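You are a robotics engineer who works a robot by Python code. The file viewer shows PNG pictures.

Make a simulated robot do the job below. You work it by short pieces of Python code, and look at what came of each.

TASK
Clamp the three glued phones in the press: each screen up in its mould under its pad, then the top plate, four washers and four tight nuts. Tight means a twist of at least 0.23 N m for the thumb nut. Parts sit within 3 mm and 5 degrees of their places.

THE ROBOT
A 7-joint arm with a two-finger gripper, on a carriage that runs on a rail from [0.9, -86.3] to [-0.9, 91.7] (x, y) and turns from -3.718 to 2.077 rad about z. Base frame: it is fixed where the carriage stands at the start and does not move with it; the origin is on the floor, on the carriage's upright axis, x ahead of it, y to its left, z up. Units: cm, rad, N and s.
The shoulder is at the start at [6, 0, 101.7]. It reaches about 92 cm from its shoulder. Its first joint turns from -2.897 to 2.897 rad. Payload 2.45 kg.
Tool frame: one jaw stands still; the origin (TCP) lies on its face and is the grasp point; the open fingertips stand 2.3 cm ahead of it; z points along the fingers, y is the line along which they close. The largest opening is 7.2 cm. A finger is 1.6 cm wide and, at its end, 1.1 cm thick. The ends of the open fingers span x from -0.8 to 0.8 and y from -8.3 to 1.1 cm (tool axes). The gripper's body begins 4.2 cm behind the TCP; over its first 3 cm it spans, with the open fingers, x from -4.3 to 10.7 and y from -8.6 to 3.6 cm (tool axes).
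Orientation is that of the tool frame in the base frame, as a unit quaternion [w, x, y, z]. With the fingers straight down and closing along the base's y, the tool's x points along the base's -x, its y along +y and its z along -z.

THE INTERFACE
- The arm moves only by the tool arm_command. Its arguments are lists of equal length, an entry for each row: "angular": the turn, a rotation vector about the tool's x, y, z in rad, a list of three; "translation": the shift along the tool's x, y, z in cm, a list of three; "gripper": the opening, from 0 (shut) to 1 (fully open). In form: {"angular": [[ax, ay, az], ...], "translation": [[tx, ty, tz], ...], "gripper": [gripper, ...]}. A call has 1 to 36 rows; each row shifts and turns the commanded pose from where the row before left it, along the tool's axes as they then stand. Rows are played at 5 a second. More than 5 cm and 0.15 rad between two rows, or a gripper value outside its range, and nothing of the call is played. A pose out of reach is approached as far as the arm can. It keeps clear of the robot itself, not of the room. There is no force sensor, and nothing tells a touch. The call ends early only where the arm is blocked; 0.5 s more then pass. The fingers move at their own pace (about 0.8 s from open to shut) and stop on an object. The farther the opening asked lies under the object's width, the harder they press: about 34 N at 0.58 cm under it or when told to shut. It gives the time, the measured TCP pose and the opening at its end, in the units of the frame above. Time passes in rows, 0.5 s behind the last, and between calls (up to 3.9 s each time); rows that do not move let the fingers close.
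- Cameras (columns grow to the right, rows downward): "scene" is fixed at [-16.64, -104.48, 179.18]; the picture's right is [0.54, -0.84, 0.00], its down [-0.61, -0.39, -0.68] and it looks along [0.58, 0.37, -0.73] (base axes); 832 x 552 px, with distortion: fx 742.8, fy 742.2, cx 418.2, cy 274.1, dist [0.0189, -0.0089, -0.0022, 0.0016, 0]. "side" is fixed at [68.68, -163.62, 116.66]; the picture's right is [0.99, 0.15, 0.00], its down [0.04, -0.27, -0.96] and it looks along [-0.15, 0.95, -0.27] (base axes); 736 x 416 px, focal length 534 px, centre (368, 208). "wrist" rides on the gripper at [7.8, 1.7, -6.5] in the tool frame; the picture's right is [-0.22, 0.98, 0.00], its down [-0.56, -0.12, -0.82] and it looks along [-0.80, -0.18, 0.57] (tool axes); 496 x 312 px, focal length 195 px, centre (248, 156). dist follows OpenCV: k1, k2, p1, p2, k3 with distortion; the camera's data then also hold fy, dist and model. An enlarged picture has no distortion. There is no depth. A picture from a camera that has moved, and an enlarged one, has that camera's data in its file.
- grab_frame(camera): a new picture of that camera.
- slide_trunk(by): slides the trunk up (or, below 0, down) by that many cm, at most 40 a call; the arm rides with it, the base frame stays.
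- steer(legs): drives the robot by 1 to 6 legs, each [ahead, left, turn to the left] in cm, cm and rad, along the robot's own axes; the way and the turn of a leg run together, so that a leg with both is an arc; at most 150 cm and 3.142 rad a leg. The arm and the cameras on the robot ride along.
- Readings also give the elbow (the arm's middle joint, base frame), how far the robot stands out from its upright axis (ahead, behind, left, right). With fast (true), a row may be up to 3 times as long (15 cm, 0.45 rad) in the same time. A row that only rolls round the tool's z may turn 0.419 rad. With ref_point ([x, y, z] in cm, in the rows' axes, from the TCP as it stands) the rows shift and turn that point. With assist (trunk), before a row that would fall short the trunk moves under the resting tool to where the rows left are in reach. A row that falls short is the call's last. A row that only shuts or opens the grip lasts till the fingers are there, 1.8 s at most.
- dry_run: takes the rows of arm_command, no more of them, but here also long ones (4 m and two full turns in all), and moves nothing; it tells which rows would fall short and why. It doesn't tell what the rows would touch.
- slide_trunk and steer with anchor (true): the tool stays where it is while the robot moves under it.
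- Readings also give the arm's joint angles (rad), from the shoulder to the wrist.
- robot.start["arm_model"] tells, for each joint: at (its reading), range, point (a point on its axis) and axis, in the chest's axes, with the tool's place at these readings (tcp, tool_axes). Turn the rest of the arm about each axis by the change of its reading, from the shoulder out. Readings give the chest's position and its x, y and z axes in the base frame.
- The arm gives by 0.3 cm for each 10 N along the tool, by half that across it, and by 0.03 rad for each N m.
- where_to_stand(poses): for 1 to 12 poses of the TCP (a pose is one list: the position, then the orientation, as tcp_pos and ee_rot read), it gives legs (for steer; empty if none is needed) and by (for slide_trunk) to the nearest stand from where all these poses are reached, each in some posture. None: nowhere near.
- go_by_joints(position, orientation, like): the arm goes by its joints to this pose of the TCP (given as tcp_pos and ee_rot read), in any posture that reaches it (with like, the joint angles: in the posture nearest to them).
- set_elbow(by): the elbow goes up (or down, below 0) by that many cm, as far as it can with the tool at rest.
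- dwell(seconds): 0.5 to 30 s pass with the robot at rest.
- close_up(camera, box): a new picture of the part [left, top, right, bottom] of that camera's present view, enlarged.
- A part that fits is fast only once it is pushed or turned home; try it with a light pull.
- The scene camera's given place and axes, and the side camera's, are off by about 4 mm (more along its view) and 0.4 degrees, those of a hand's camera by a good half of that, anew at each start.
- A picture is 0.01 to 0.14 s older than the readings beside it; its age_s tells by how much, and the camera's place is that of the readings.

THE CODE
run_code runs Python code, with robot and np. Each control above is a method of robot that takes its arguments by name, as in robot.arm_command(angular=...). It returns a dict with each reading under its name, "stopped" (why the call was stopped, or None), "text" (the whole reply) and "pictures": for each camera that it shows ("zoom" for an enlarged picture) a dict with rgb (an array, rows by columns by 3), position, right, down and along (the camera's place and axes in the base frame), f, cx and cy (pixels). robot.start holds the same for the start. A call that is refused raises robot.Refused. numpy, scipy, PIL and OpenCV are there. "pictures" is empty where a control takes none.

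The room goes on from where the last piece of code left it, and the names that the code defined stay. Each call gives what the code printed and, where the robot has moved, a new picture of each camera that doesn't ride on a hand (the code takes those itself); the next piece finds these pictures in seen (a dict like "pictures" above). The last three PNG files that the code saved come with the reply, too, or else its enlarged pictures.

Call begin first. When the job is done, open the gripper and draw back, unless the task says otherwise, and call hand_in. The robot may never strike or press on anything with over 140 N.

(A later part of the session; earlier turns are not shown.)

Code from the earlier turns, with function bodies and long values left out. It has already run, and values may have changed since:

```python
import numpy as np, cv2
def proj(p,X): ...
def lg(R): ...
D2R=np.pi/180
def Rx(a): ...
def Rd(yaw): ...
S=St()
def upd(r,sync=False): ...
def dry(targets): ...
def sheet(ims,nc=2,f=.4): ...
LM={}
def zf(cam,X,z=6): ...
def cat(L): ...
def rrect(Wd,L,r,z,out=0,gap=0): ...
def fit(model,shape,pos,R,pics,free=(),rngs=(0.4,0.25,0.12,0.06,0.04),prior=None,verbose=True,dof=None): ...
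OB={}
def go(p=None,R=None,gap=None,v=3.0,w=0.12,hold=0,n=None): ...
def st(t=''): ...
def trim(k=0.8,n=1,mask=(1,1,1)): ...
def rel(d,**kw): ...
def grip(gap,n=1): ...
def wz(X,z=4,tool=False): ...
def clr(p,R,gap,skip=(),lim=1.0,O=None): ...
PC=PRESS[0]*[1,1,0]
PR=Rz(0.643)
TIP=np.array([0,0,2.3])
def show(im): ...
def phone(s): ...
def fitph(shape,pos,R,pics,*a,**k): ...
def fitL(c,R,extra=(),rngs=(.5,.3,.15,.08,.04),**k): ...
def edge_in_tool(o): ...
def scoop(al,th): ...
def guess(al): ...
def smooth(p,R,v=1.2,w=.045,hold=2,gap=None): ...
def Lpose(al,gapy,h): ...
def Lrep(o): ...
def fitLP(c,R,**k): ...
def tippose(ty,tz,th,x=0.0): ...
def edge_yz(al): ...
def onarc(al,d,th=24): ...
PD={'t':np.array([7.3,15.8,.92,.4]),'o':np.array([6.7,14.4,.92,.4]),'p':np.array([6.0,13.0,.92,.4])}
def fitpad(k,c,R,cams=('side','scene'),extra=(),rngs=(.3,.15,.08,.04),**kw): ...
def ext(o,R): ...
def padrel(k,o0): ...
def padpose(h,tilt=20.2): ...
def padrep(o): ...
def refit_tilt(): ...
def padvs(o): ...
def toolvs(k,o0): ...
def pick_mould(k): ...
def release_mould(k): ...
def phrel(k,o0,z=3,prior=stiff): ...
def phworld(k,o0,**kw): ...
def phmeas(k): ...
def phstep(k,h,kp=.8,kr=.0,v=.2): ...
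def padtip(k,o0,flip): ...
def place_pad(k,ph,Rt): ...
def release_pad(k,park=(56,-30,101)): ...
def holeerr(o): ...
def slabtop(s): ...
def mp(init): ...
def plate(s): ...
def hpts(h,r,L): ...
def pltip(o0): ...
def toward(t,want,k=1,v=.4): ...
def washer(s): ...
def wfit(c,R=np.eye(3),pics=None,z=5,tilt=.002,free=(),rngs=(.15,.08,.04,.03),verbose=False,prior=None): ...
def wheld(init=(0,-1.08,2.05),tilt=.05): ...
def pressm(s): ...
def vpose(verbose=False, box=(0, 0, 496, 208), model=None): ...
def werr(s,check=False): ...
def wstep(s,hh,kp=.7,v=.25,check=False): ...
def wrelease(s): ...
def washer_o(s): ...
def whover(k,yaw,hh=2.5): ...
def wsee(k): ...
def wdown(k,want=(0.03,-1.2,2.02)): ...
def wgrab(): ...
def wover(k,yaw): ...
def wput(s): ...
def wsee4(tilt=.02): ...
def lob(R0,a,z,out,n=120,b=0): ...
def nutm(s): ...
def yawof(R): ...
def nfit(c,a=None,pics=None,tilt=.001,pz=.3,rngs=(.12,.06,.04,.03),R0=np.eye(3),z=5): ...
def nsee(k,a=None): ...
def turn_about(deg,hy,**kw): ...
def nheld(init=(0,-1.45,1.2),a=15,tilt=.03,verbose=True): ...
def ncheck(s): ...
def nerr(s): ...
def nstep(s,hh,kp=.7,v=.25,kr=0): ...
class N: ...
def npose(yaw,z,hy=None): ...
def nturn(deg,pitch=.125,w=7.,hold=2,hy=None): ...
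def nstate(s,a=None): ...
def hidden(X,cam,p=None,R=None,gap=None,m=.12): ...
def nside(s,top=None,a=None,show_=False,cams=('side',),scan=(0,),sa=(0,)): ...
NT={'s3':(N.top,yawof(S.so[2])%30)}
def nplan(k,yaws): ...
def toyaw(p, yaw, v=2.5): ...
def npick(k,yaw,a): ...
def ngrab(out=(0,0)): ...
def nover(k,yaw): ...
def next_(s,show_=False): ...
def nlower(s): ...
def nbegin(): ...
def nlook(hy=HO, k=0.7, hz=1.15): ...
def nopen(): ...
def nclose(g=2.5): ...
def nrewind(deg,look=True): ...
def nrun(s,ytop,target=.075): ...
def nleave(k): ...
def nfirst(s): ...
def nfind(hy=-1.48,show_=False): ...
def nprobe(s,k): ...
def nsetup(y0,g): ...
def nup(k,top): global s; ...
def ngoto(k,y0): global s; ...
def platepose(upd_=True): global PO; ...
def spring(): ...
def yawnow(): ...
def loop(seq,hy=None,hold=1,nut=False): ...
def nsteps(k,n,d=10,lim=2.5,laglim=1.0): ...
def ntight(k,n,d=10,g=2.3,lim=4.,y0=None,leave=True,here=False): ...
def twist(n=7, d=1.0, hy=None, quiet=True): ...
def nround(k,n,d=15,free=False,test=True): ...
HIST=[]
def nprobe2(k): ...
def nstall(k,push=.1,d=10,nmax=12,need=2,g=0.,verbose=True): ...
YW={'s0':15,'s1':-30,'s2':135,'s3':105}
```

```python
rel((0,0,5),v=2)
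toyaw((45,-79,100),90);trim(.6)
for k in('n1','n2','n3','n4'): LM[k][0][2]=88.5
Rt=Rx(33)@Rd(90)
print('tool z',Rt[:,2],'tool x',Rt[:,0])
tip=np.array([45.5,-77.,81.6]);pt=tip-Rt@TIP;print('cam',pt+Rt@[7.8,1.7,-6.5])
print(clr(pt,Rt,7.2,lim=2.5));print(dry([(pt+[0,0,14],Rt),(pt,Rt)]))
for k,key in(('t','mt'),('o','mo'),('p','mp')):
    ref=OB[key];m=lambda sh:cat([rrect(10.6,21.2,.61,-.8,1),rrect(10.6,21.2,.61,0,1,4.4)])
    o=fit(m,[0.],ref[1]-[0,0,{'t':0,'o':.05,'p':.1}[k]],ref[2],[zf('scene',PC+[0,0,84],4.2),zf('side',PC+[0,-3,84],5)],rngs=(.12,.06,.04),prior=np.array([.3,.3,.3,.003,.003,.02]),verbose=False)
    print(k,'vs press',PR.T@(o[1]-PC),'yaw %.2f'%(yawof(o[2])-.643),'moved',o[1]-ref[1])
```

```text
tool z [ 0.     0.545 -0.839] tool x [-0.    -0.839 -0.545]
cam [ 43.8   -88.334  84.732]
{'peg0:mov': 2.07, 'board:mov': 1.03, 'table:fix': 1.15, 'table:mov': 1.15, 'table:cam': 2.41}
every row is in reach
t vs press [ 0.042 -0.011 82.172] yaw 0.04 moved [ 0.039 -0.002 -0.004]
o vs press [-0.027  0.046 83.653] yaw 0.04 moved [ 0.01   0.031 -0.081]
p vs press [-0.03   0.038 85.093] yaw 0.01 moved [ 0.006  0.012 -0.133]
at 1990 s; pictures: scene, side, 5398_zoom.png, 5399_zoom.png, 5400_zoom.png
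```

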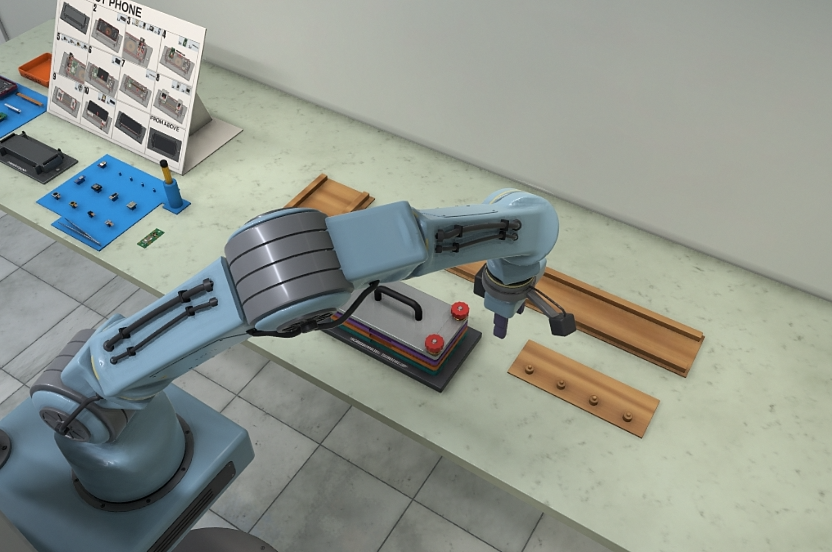

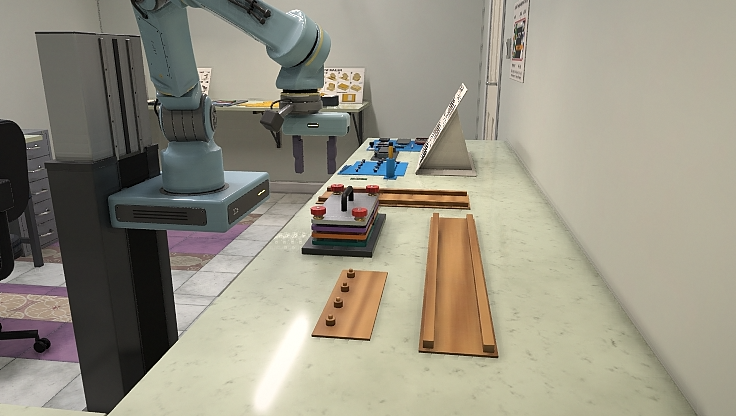

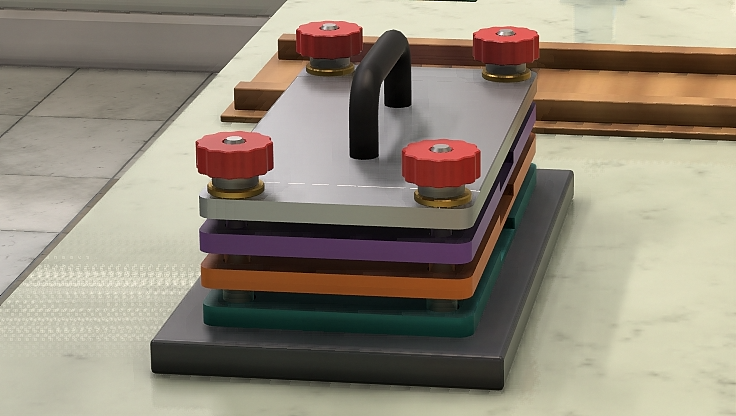

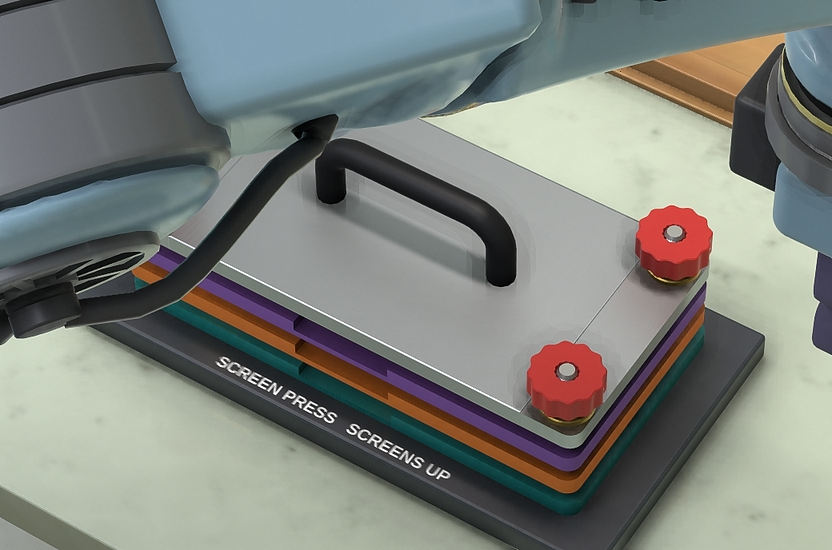

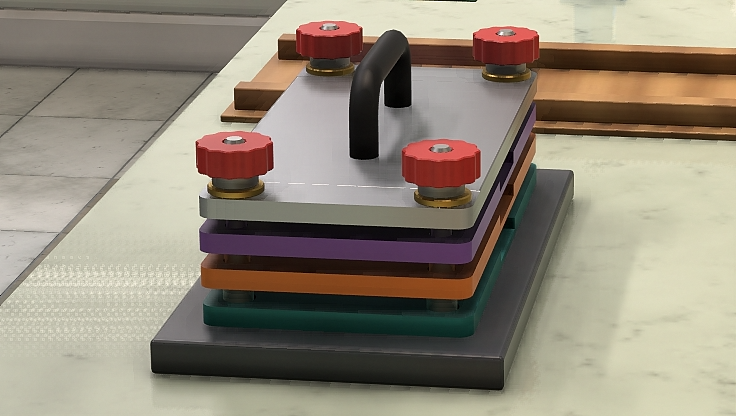

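```python
tip=np.array([48.7,-76.5,81.7]);pt=tip-Rt@TIP
print(clr(pt,Rt,4.3,lim=2.5));print(dry([(pt+[0,0,14],Rt),(pt,Rt)]))
smooth(pt+[0,0,14],Rt,v=2,w=.08);trim(.6);go(pt+[0,0,3],v=1.5,hold=1);go(pt,v=.6,hold=2);st()
Zs=[wz(PC+[dx,-8,84.2],3.5) for dx in(-2.2,2.2)]
def pads_pts():
    out=[]
    for k,key,zt in(('t','dt',82.85),('o','do',84.29),('p','dp',85.72)):
        o=OB[key];w,l,r,_=PD[k];P=rrect(w,l,r,0)[0]@o[2].T;P=P[:,:2]+o[1][:2];out.append((P,zt))
    return out
ims=[]
for Z in Zs:
    im=np.clip(255*(Z['rgb']/255.)**.5,0,255).astype(np.uint8);im=cv2.resize(im,None,fx=1.9,fy=1.9,interpolation=cv2.INTER_CUBIC)
    for P,zt in pads_pts():
        uv=proj(Z,np.c_[P,np.full(len(P),zt-.17)])
        for i in(uv[:,0].argmin(),uv[:,0].argmax()): cv2.drawMarker(im,(int(uv[i,0]*1.9),int(uv[i,1]*1.9)),(255,0,0),cv2.MARKER_CROSS,9,1)
    ims.append(im)
show(sheet(ims,2,1))
```

```text
{'board:mov': 1.44, 'table:fix': 1.25, 'table:mov': 1.25}
every row is in reach
 p [ 48.62 -77.85  83.66] e [-0.08  -0.097  0.031] er [-0.23   0.055  0.101] gap 4.27 q [ 1.27  1.24  0.9   1.32 -0.86  1.49 -2.46] t 1997.5
at 1998 s; pictures: scene, side, v146.png
```

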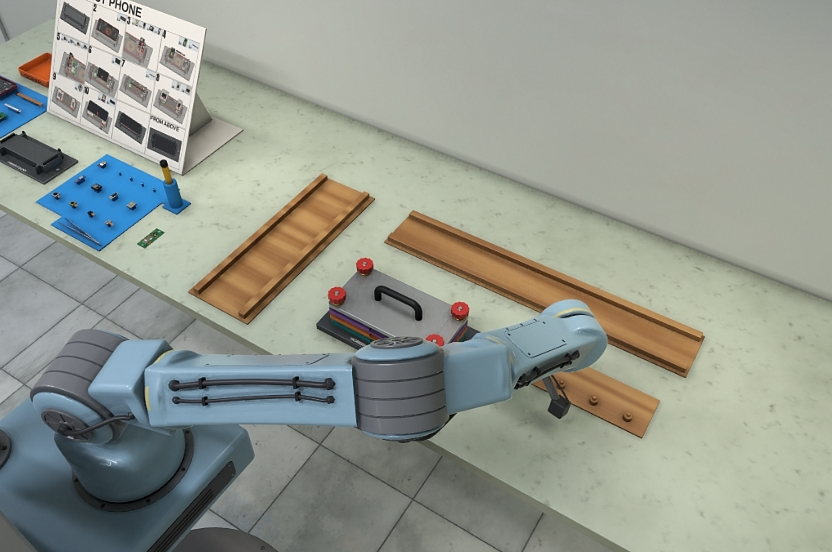

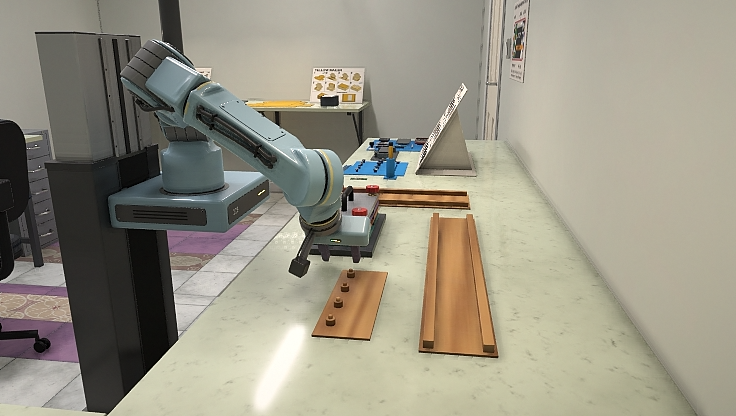

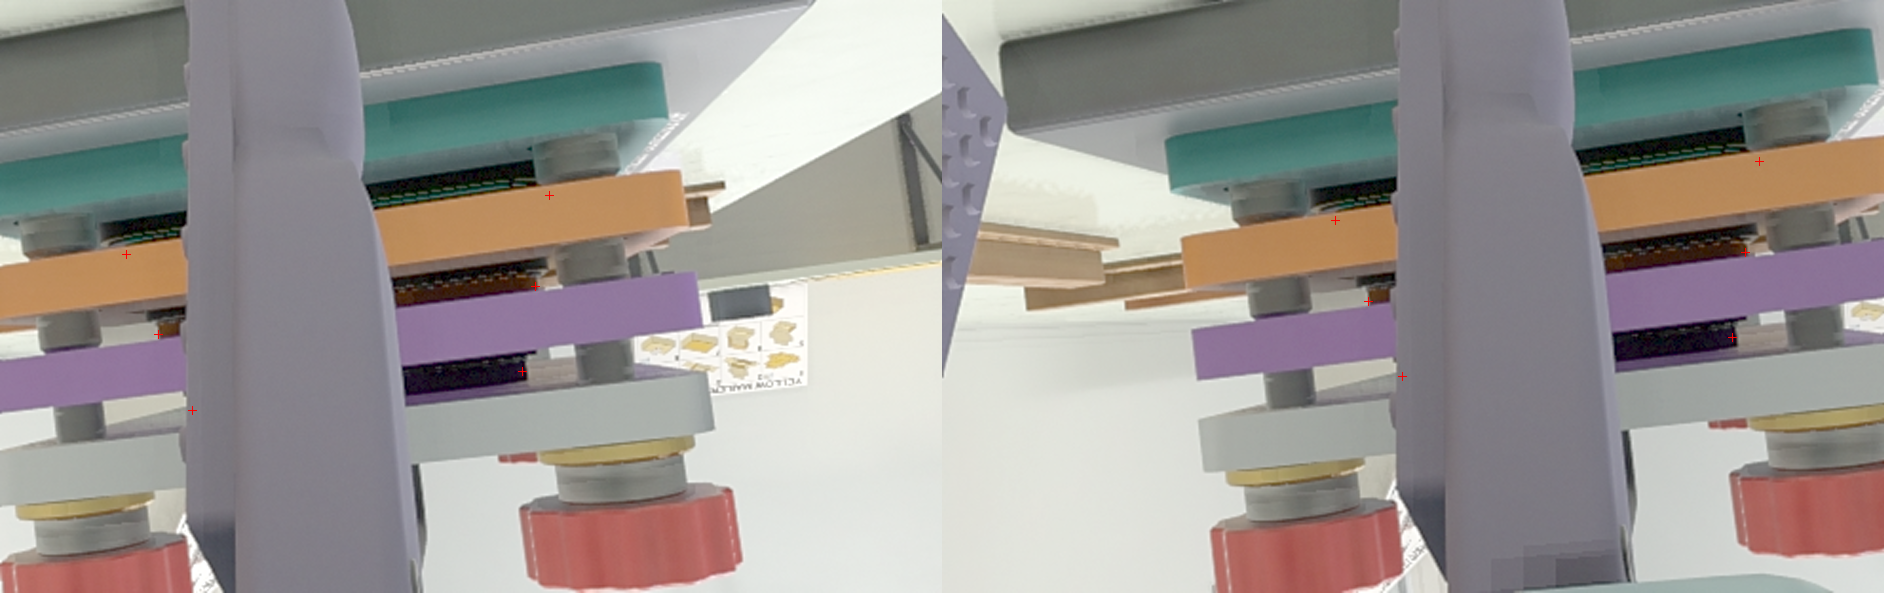

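```python
go(pt+[0,-1,4],v=.8);go(pt+[0,-1,17],v=2,hold=1)
smooth((46,-76,104),Rd(90),v=2,w=.08);N.yaw=90
toyaw((52,-58,110),-30);toyaw((52,-30,112),-45)
grip(7.22,4);r=robot.dwell(seconds=10);upd(r);st()
platepose()
for k in('s0','s1','s2','s3'):
    s=LM[k][0];print(k,NT[k]);nside(s,NT[k][0],a=NT[k][1],cams=('side','scene'))
show(zf('scene',PC+[0,0,85],3.6)['rgb']);show(zf('side',PC+[0,-4,85],5)['rgb'])
show(sheet([robot.start['pictures']['scene']['rgb'],robot.grab_frame(camera='scene')['pictures']['scene']['rgb']],2,1))
```

```text
p [ 51.97 -30.03 112.3 ] e [-0.03 -0.03  0.3 ] er [-0.106  0.044  0.184] gap 7.18 q [ 0.25  0.36  0.67  1.68 -0.64  1.41  0.85] t 2024.7
plate [ 0.014 -0.023 -0.166] rot [-0.091  0.033 -0.053]
s0 (np.float64(-0.12765240022805813), np.float64(15.74713714194943))
   side: nut [-0.014  0.004 -0.134] yaw 15.9 sc 184
s1 (np.float64(-0.12857341577905856), np.float64(29.80445401395524))
   side: nut [-0.004  0.011 -0.134] yaw 29.6 sc 194
s2 (np.float64(-0.10355357870497528), np.float64(5.047771672863348))
   side: nut [-0.011 -0.001 -0.107] yaw 5.3 sc 212
s3 (np.float64(-0.09835595185921875), np.float64(5.345482015504203))
   side: nut [-0.018 -0.006 -0.099] yaw 5.0 sc 196
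at 2025 s; pictures: scene, side, v147.png, v148.png, v149.png
```

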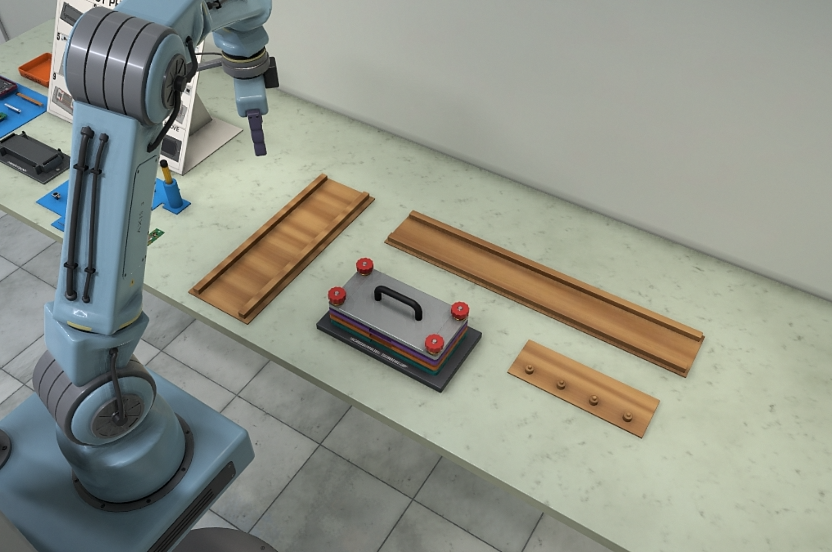

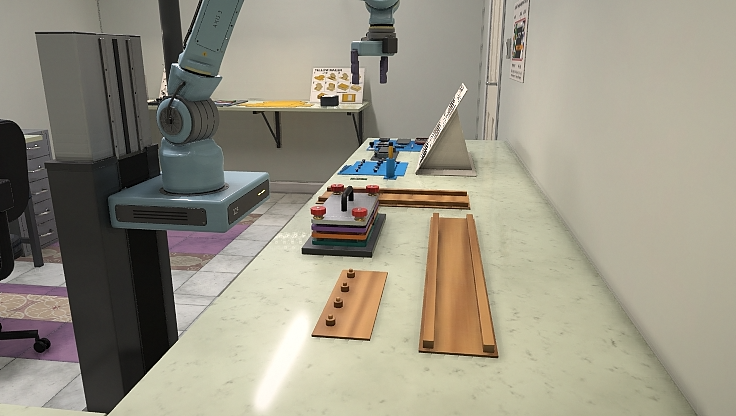

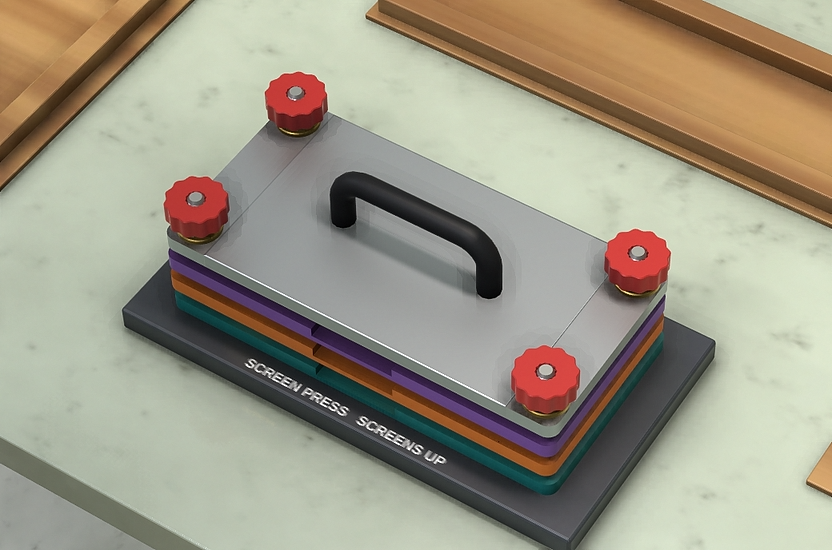

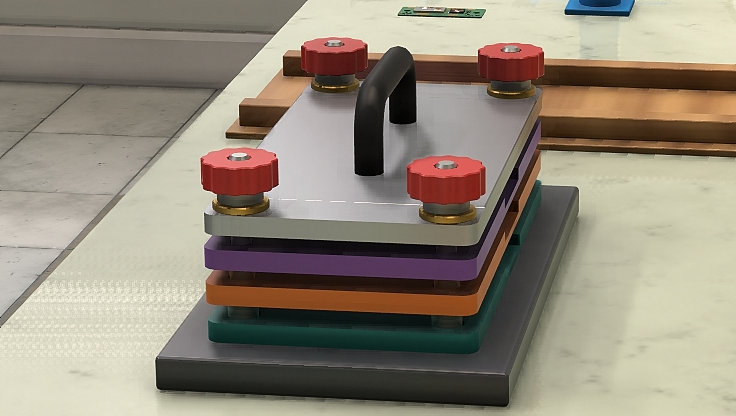

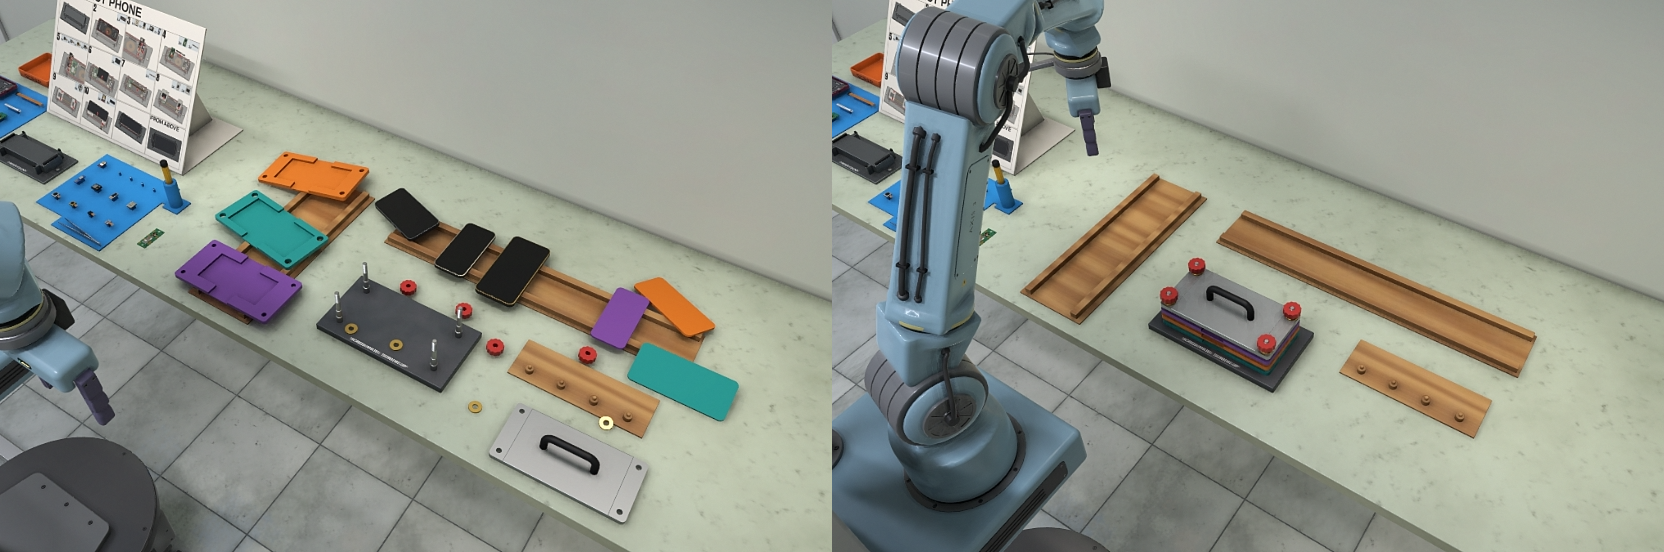

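Request:
hand_in()

```text
Handed in.
```

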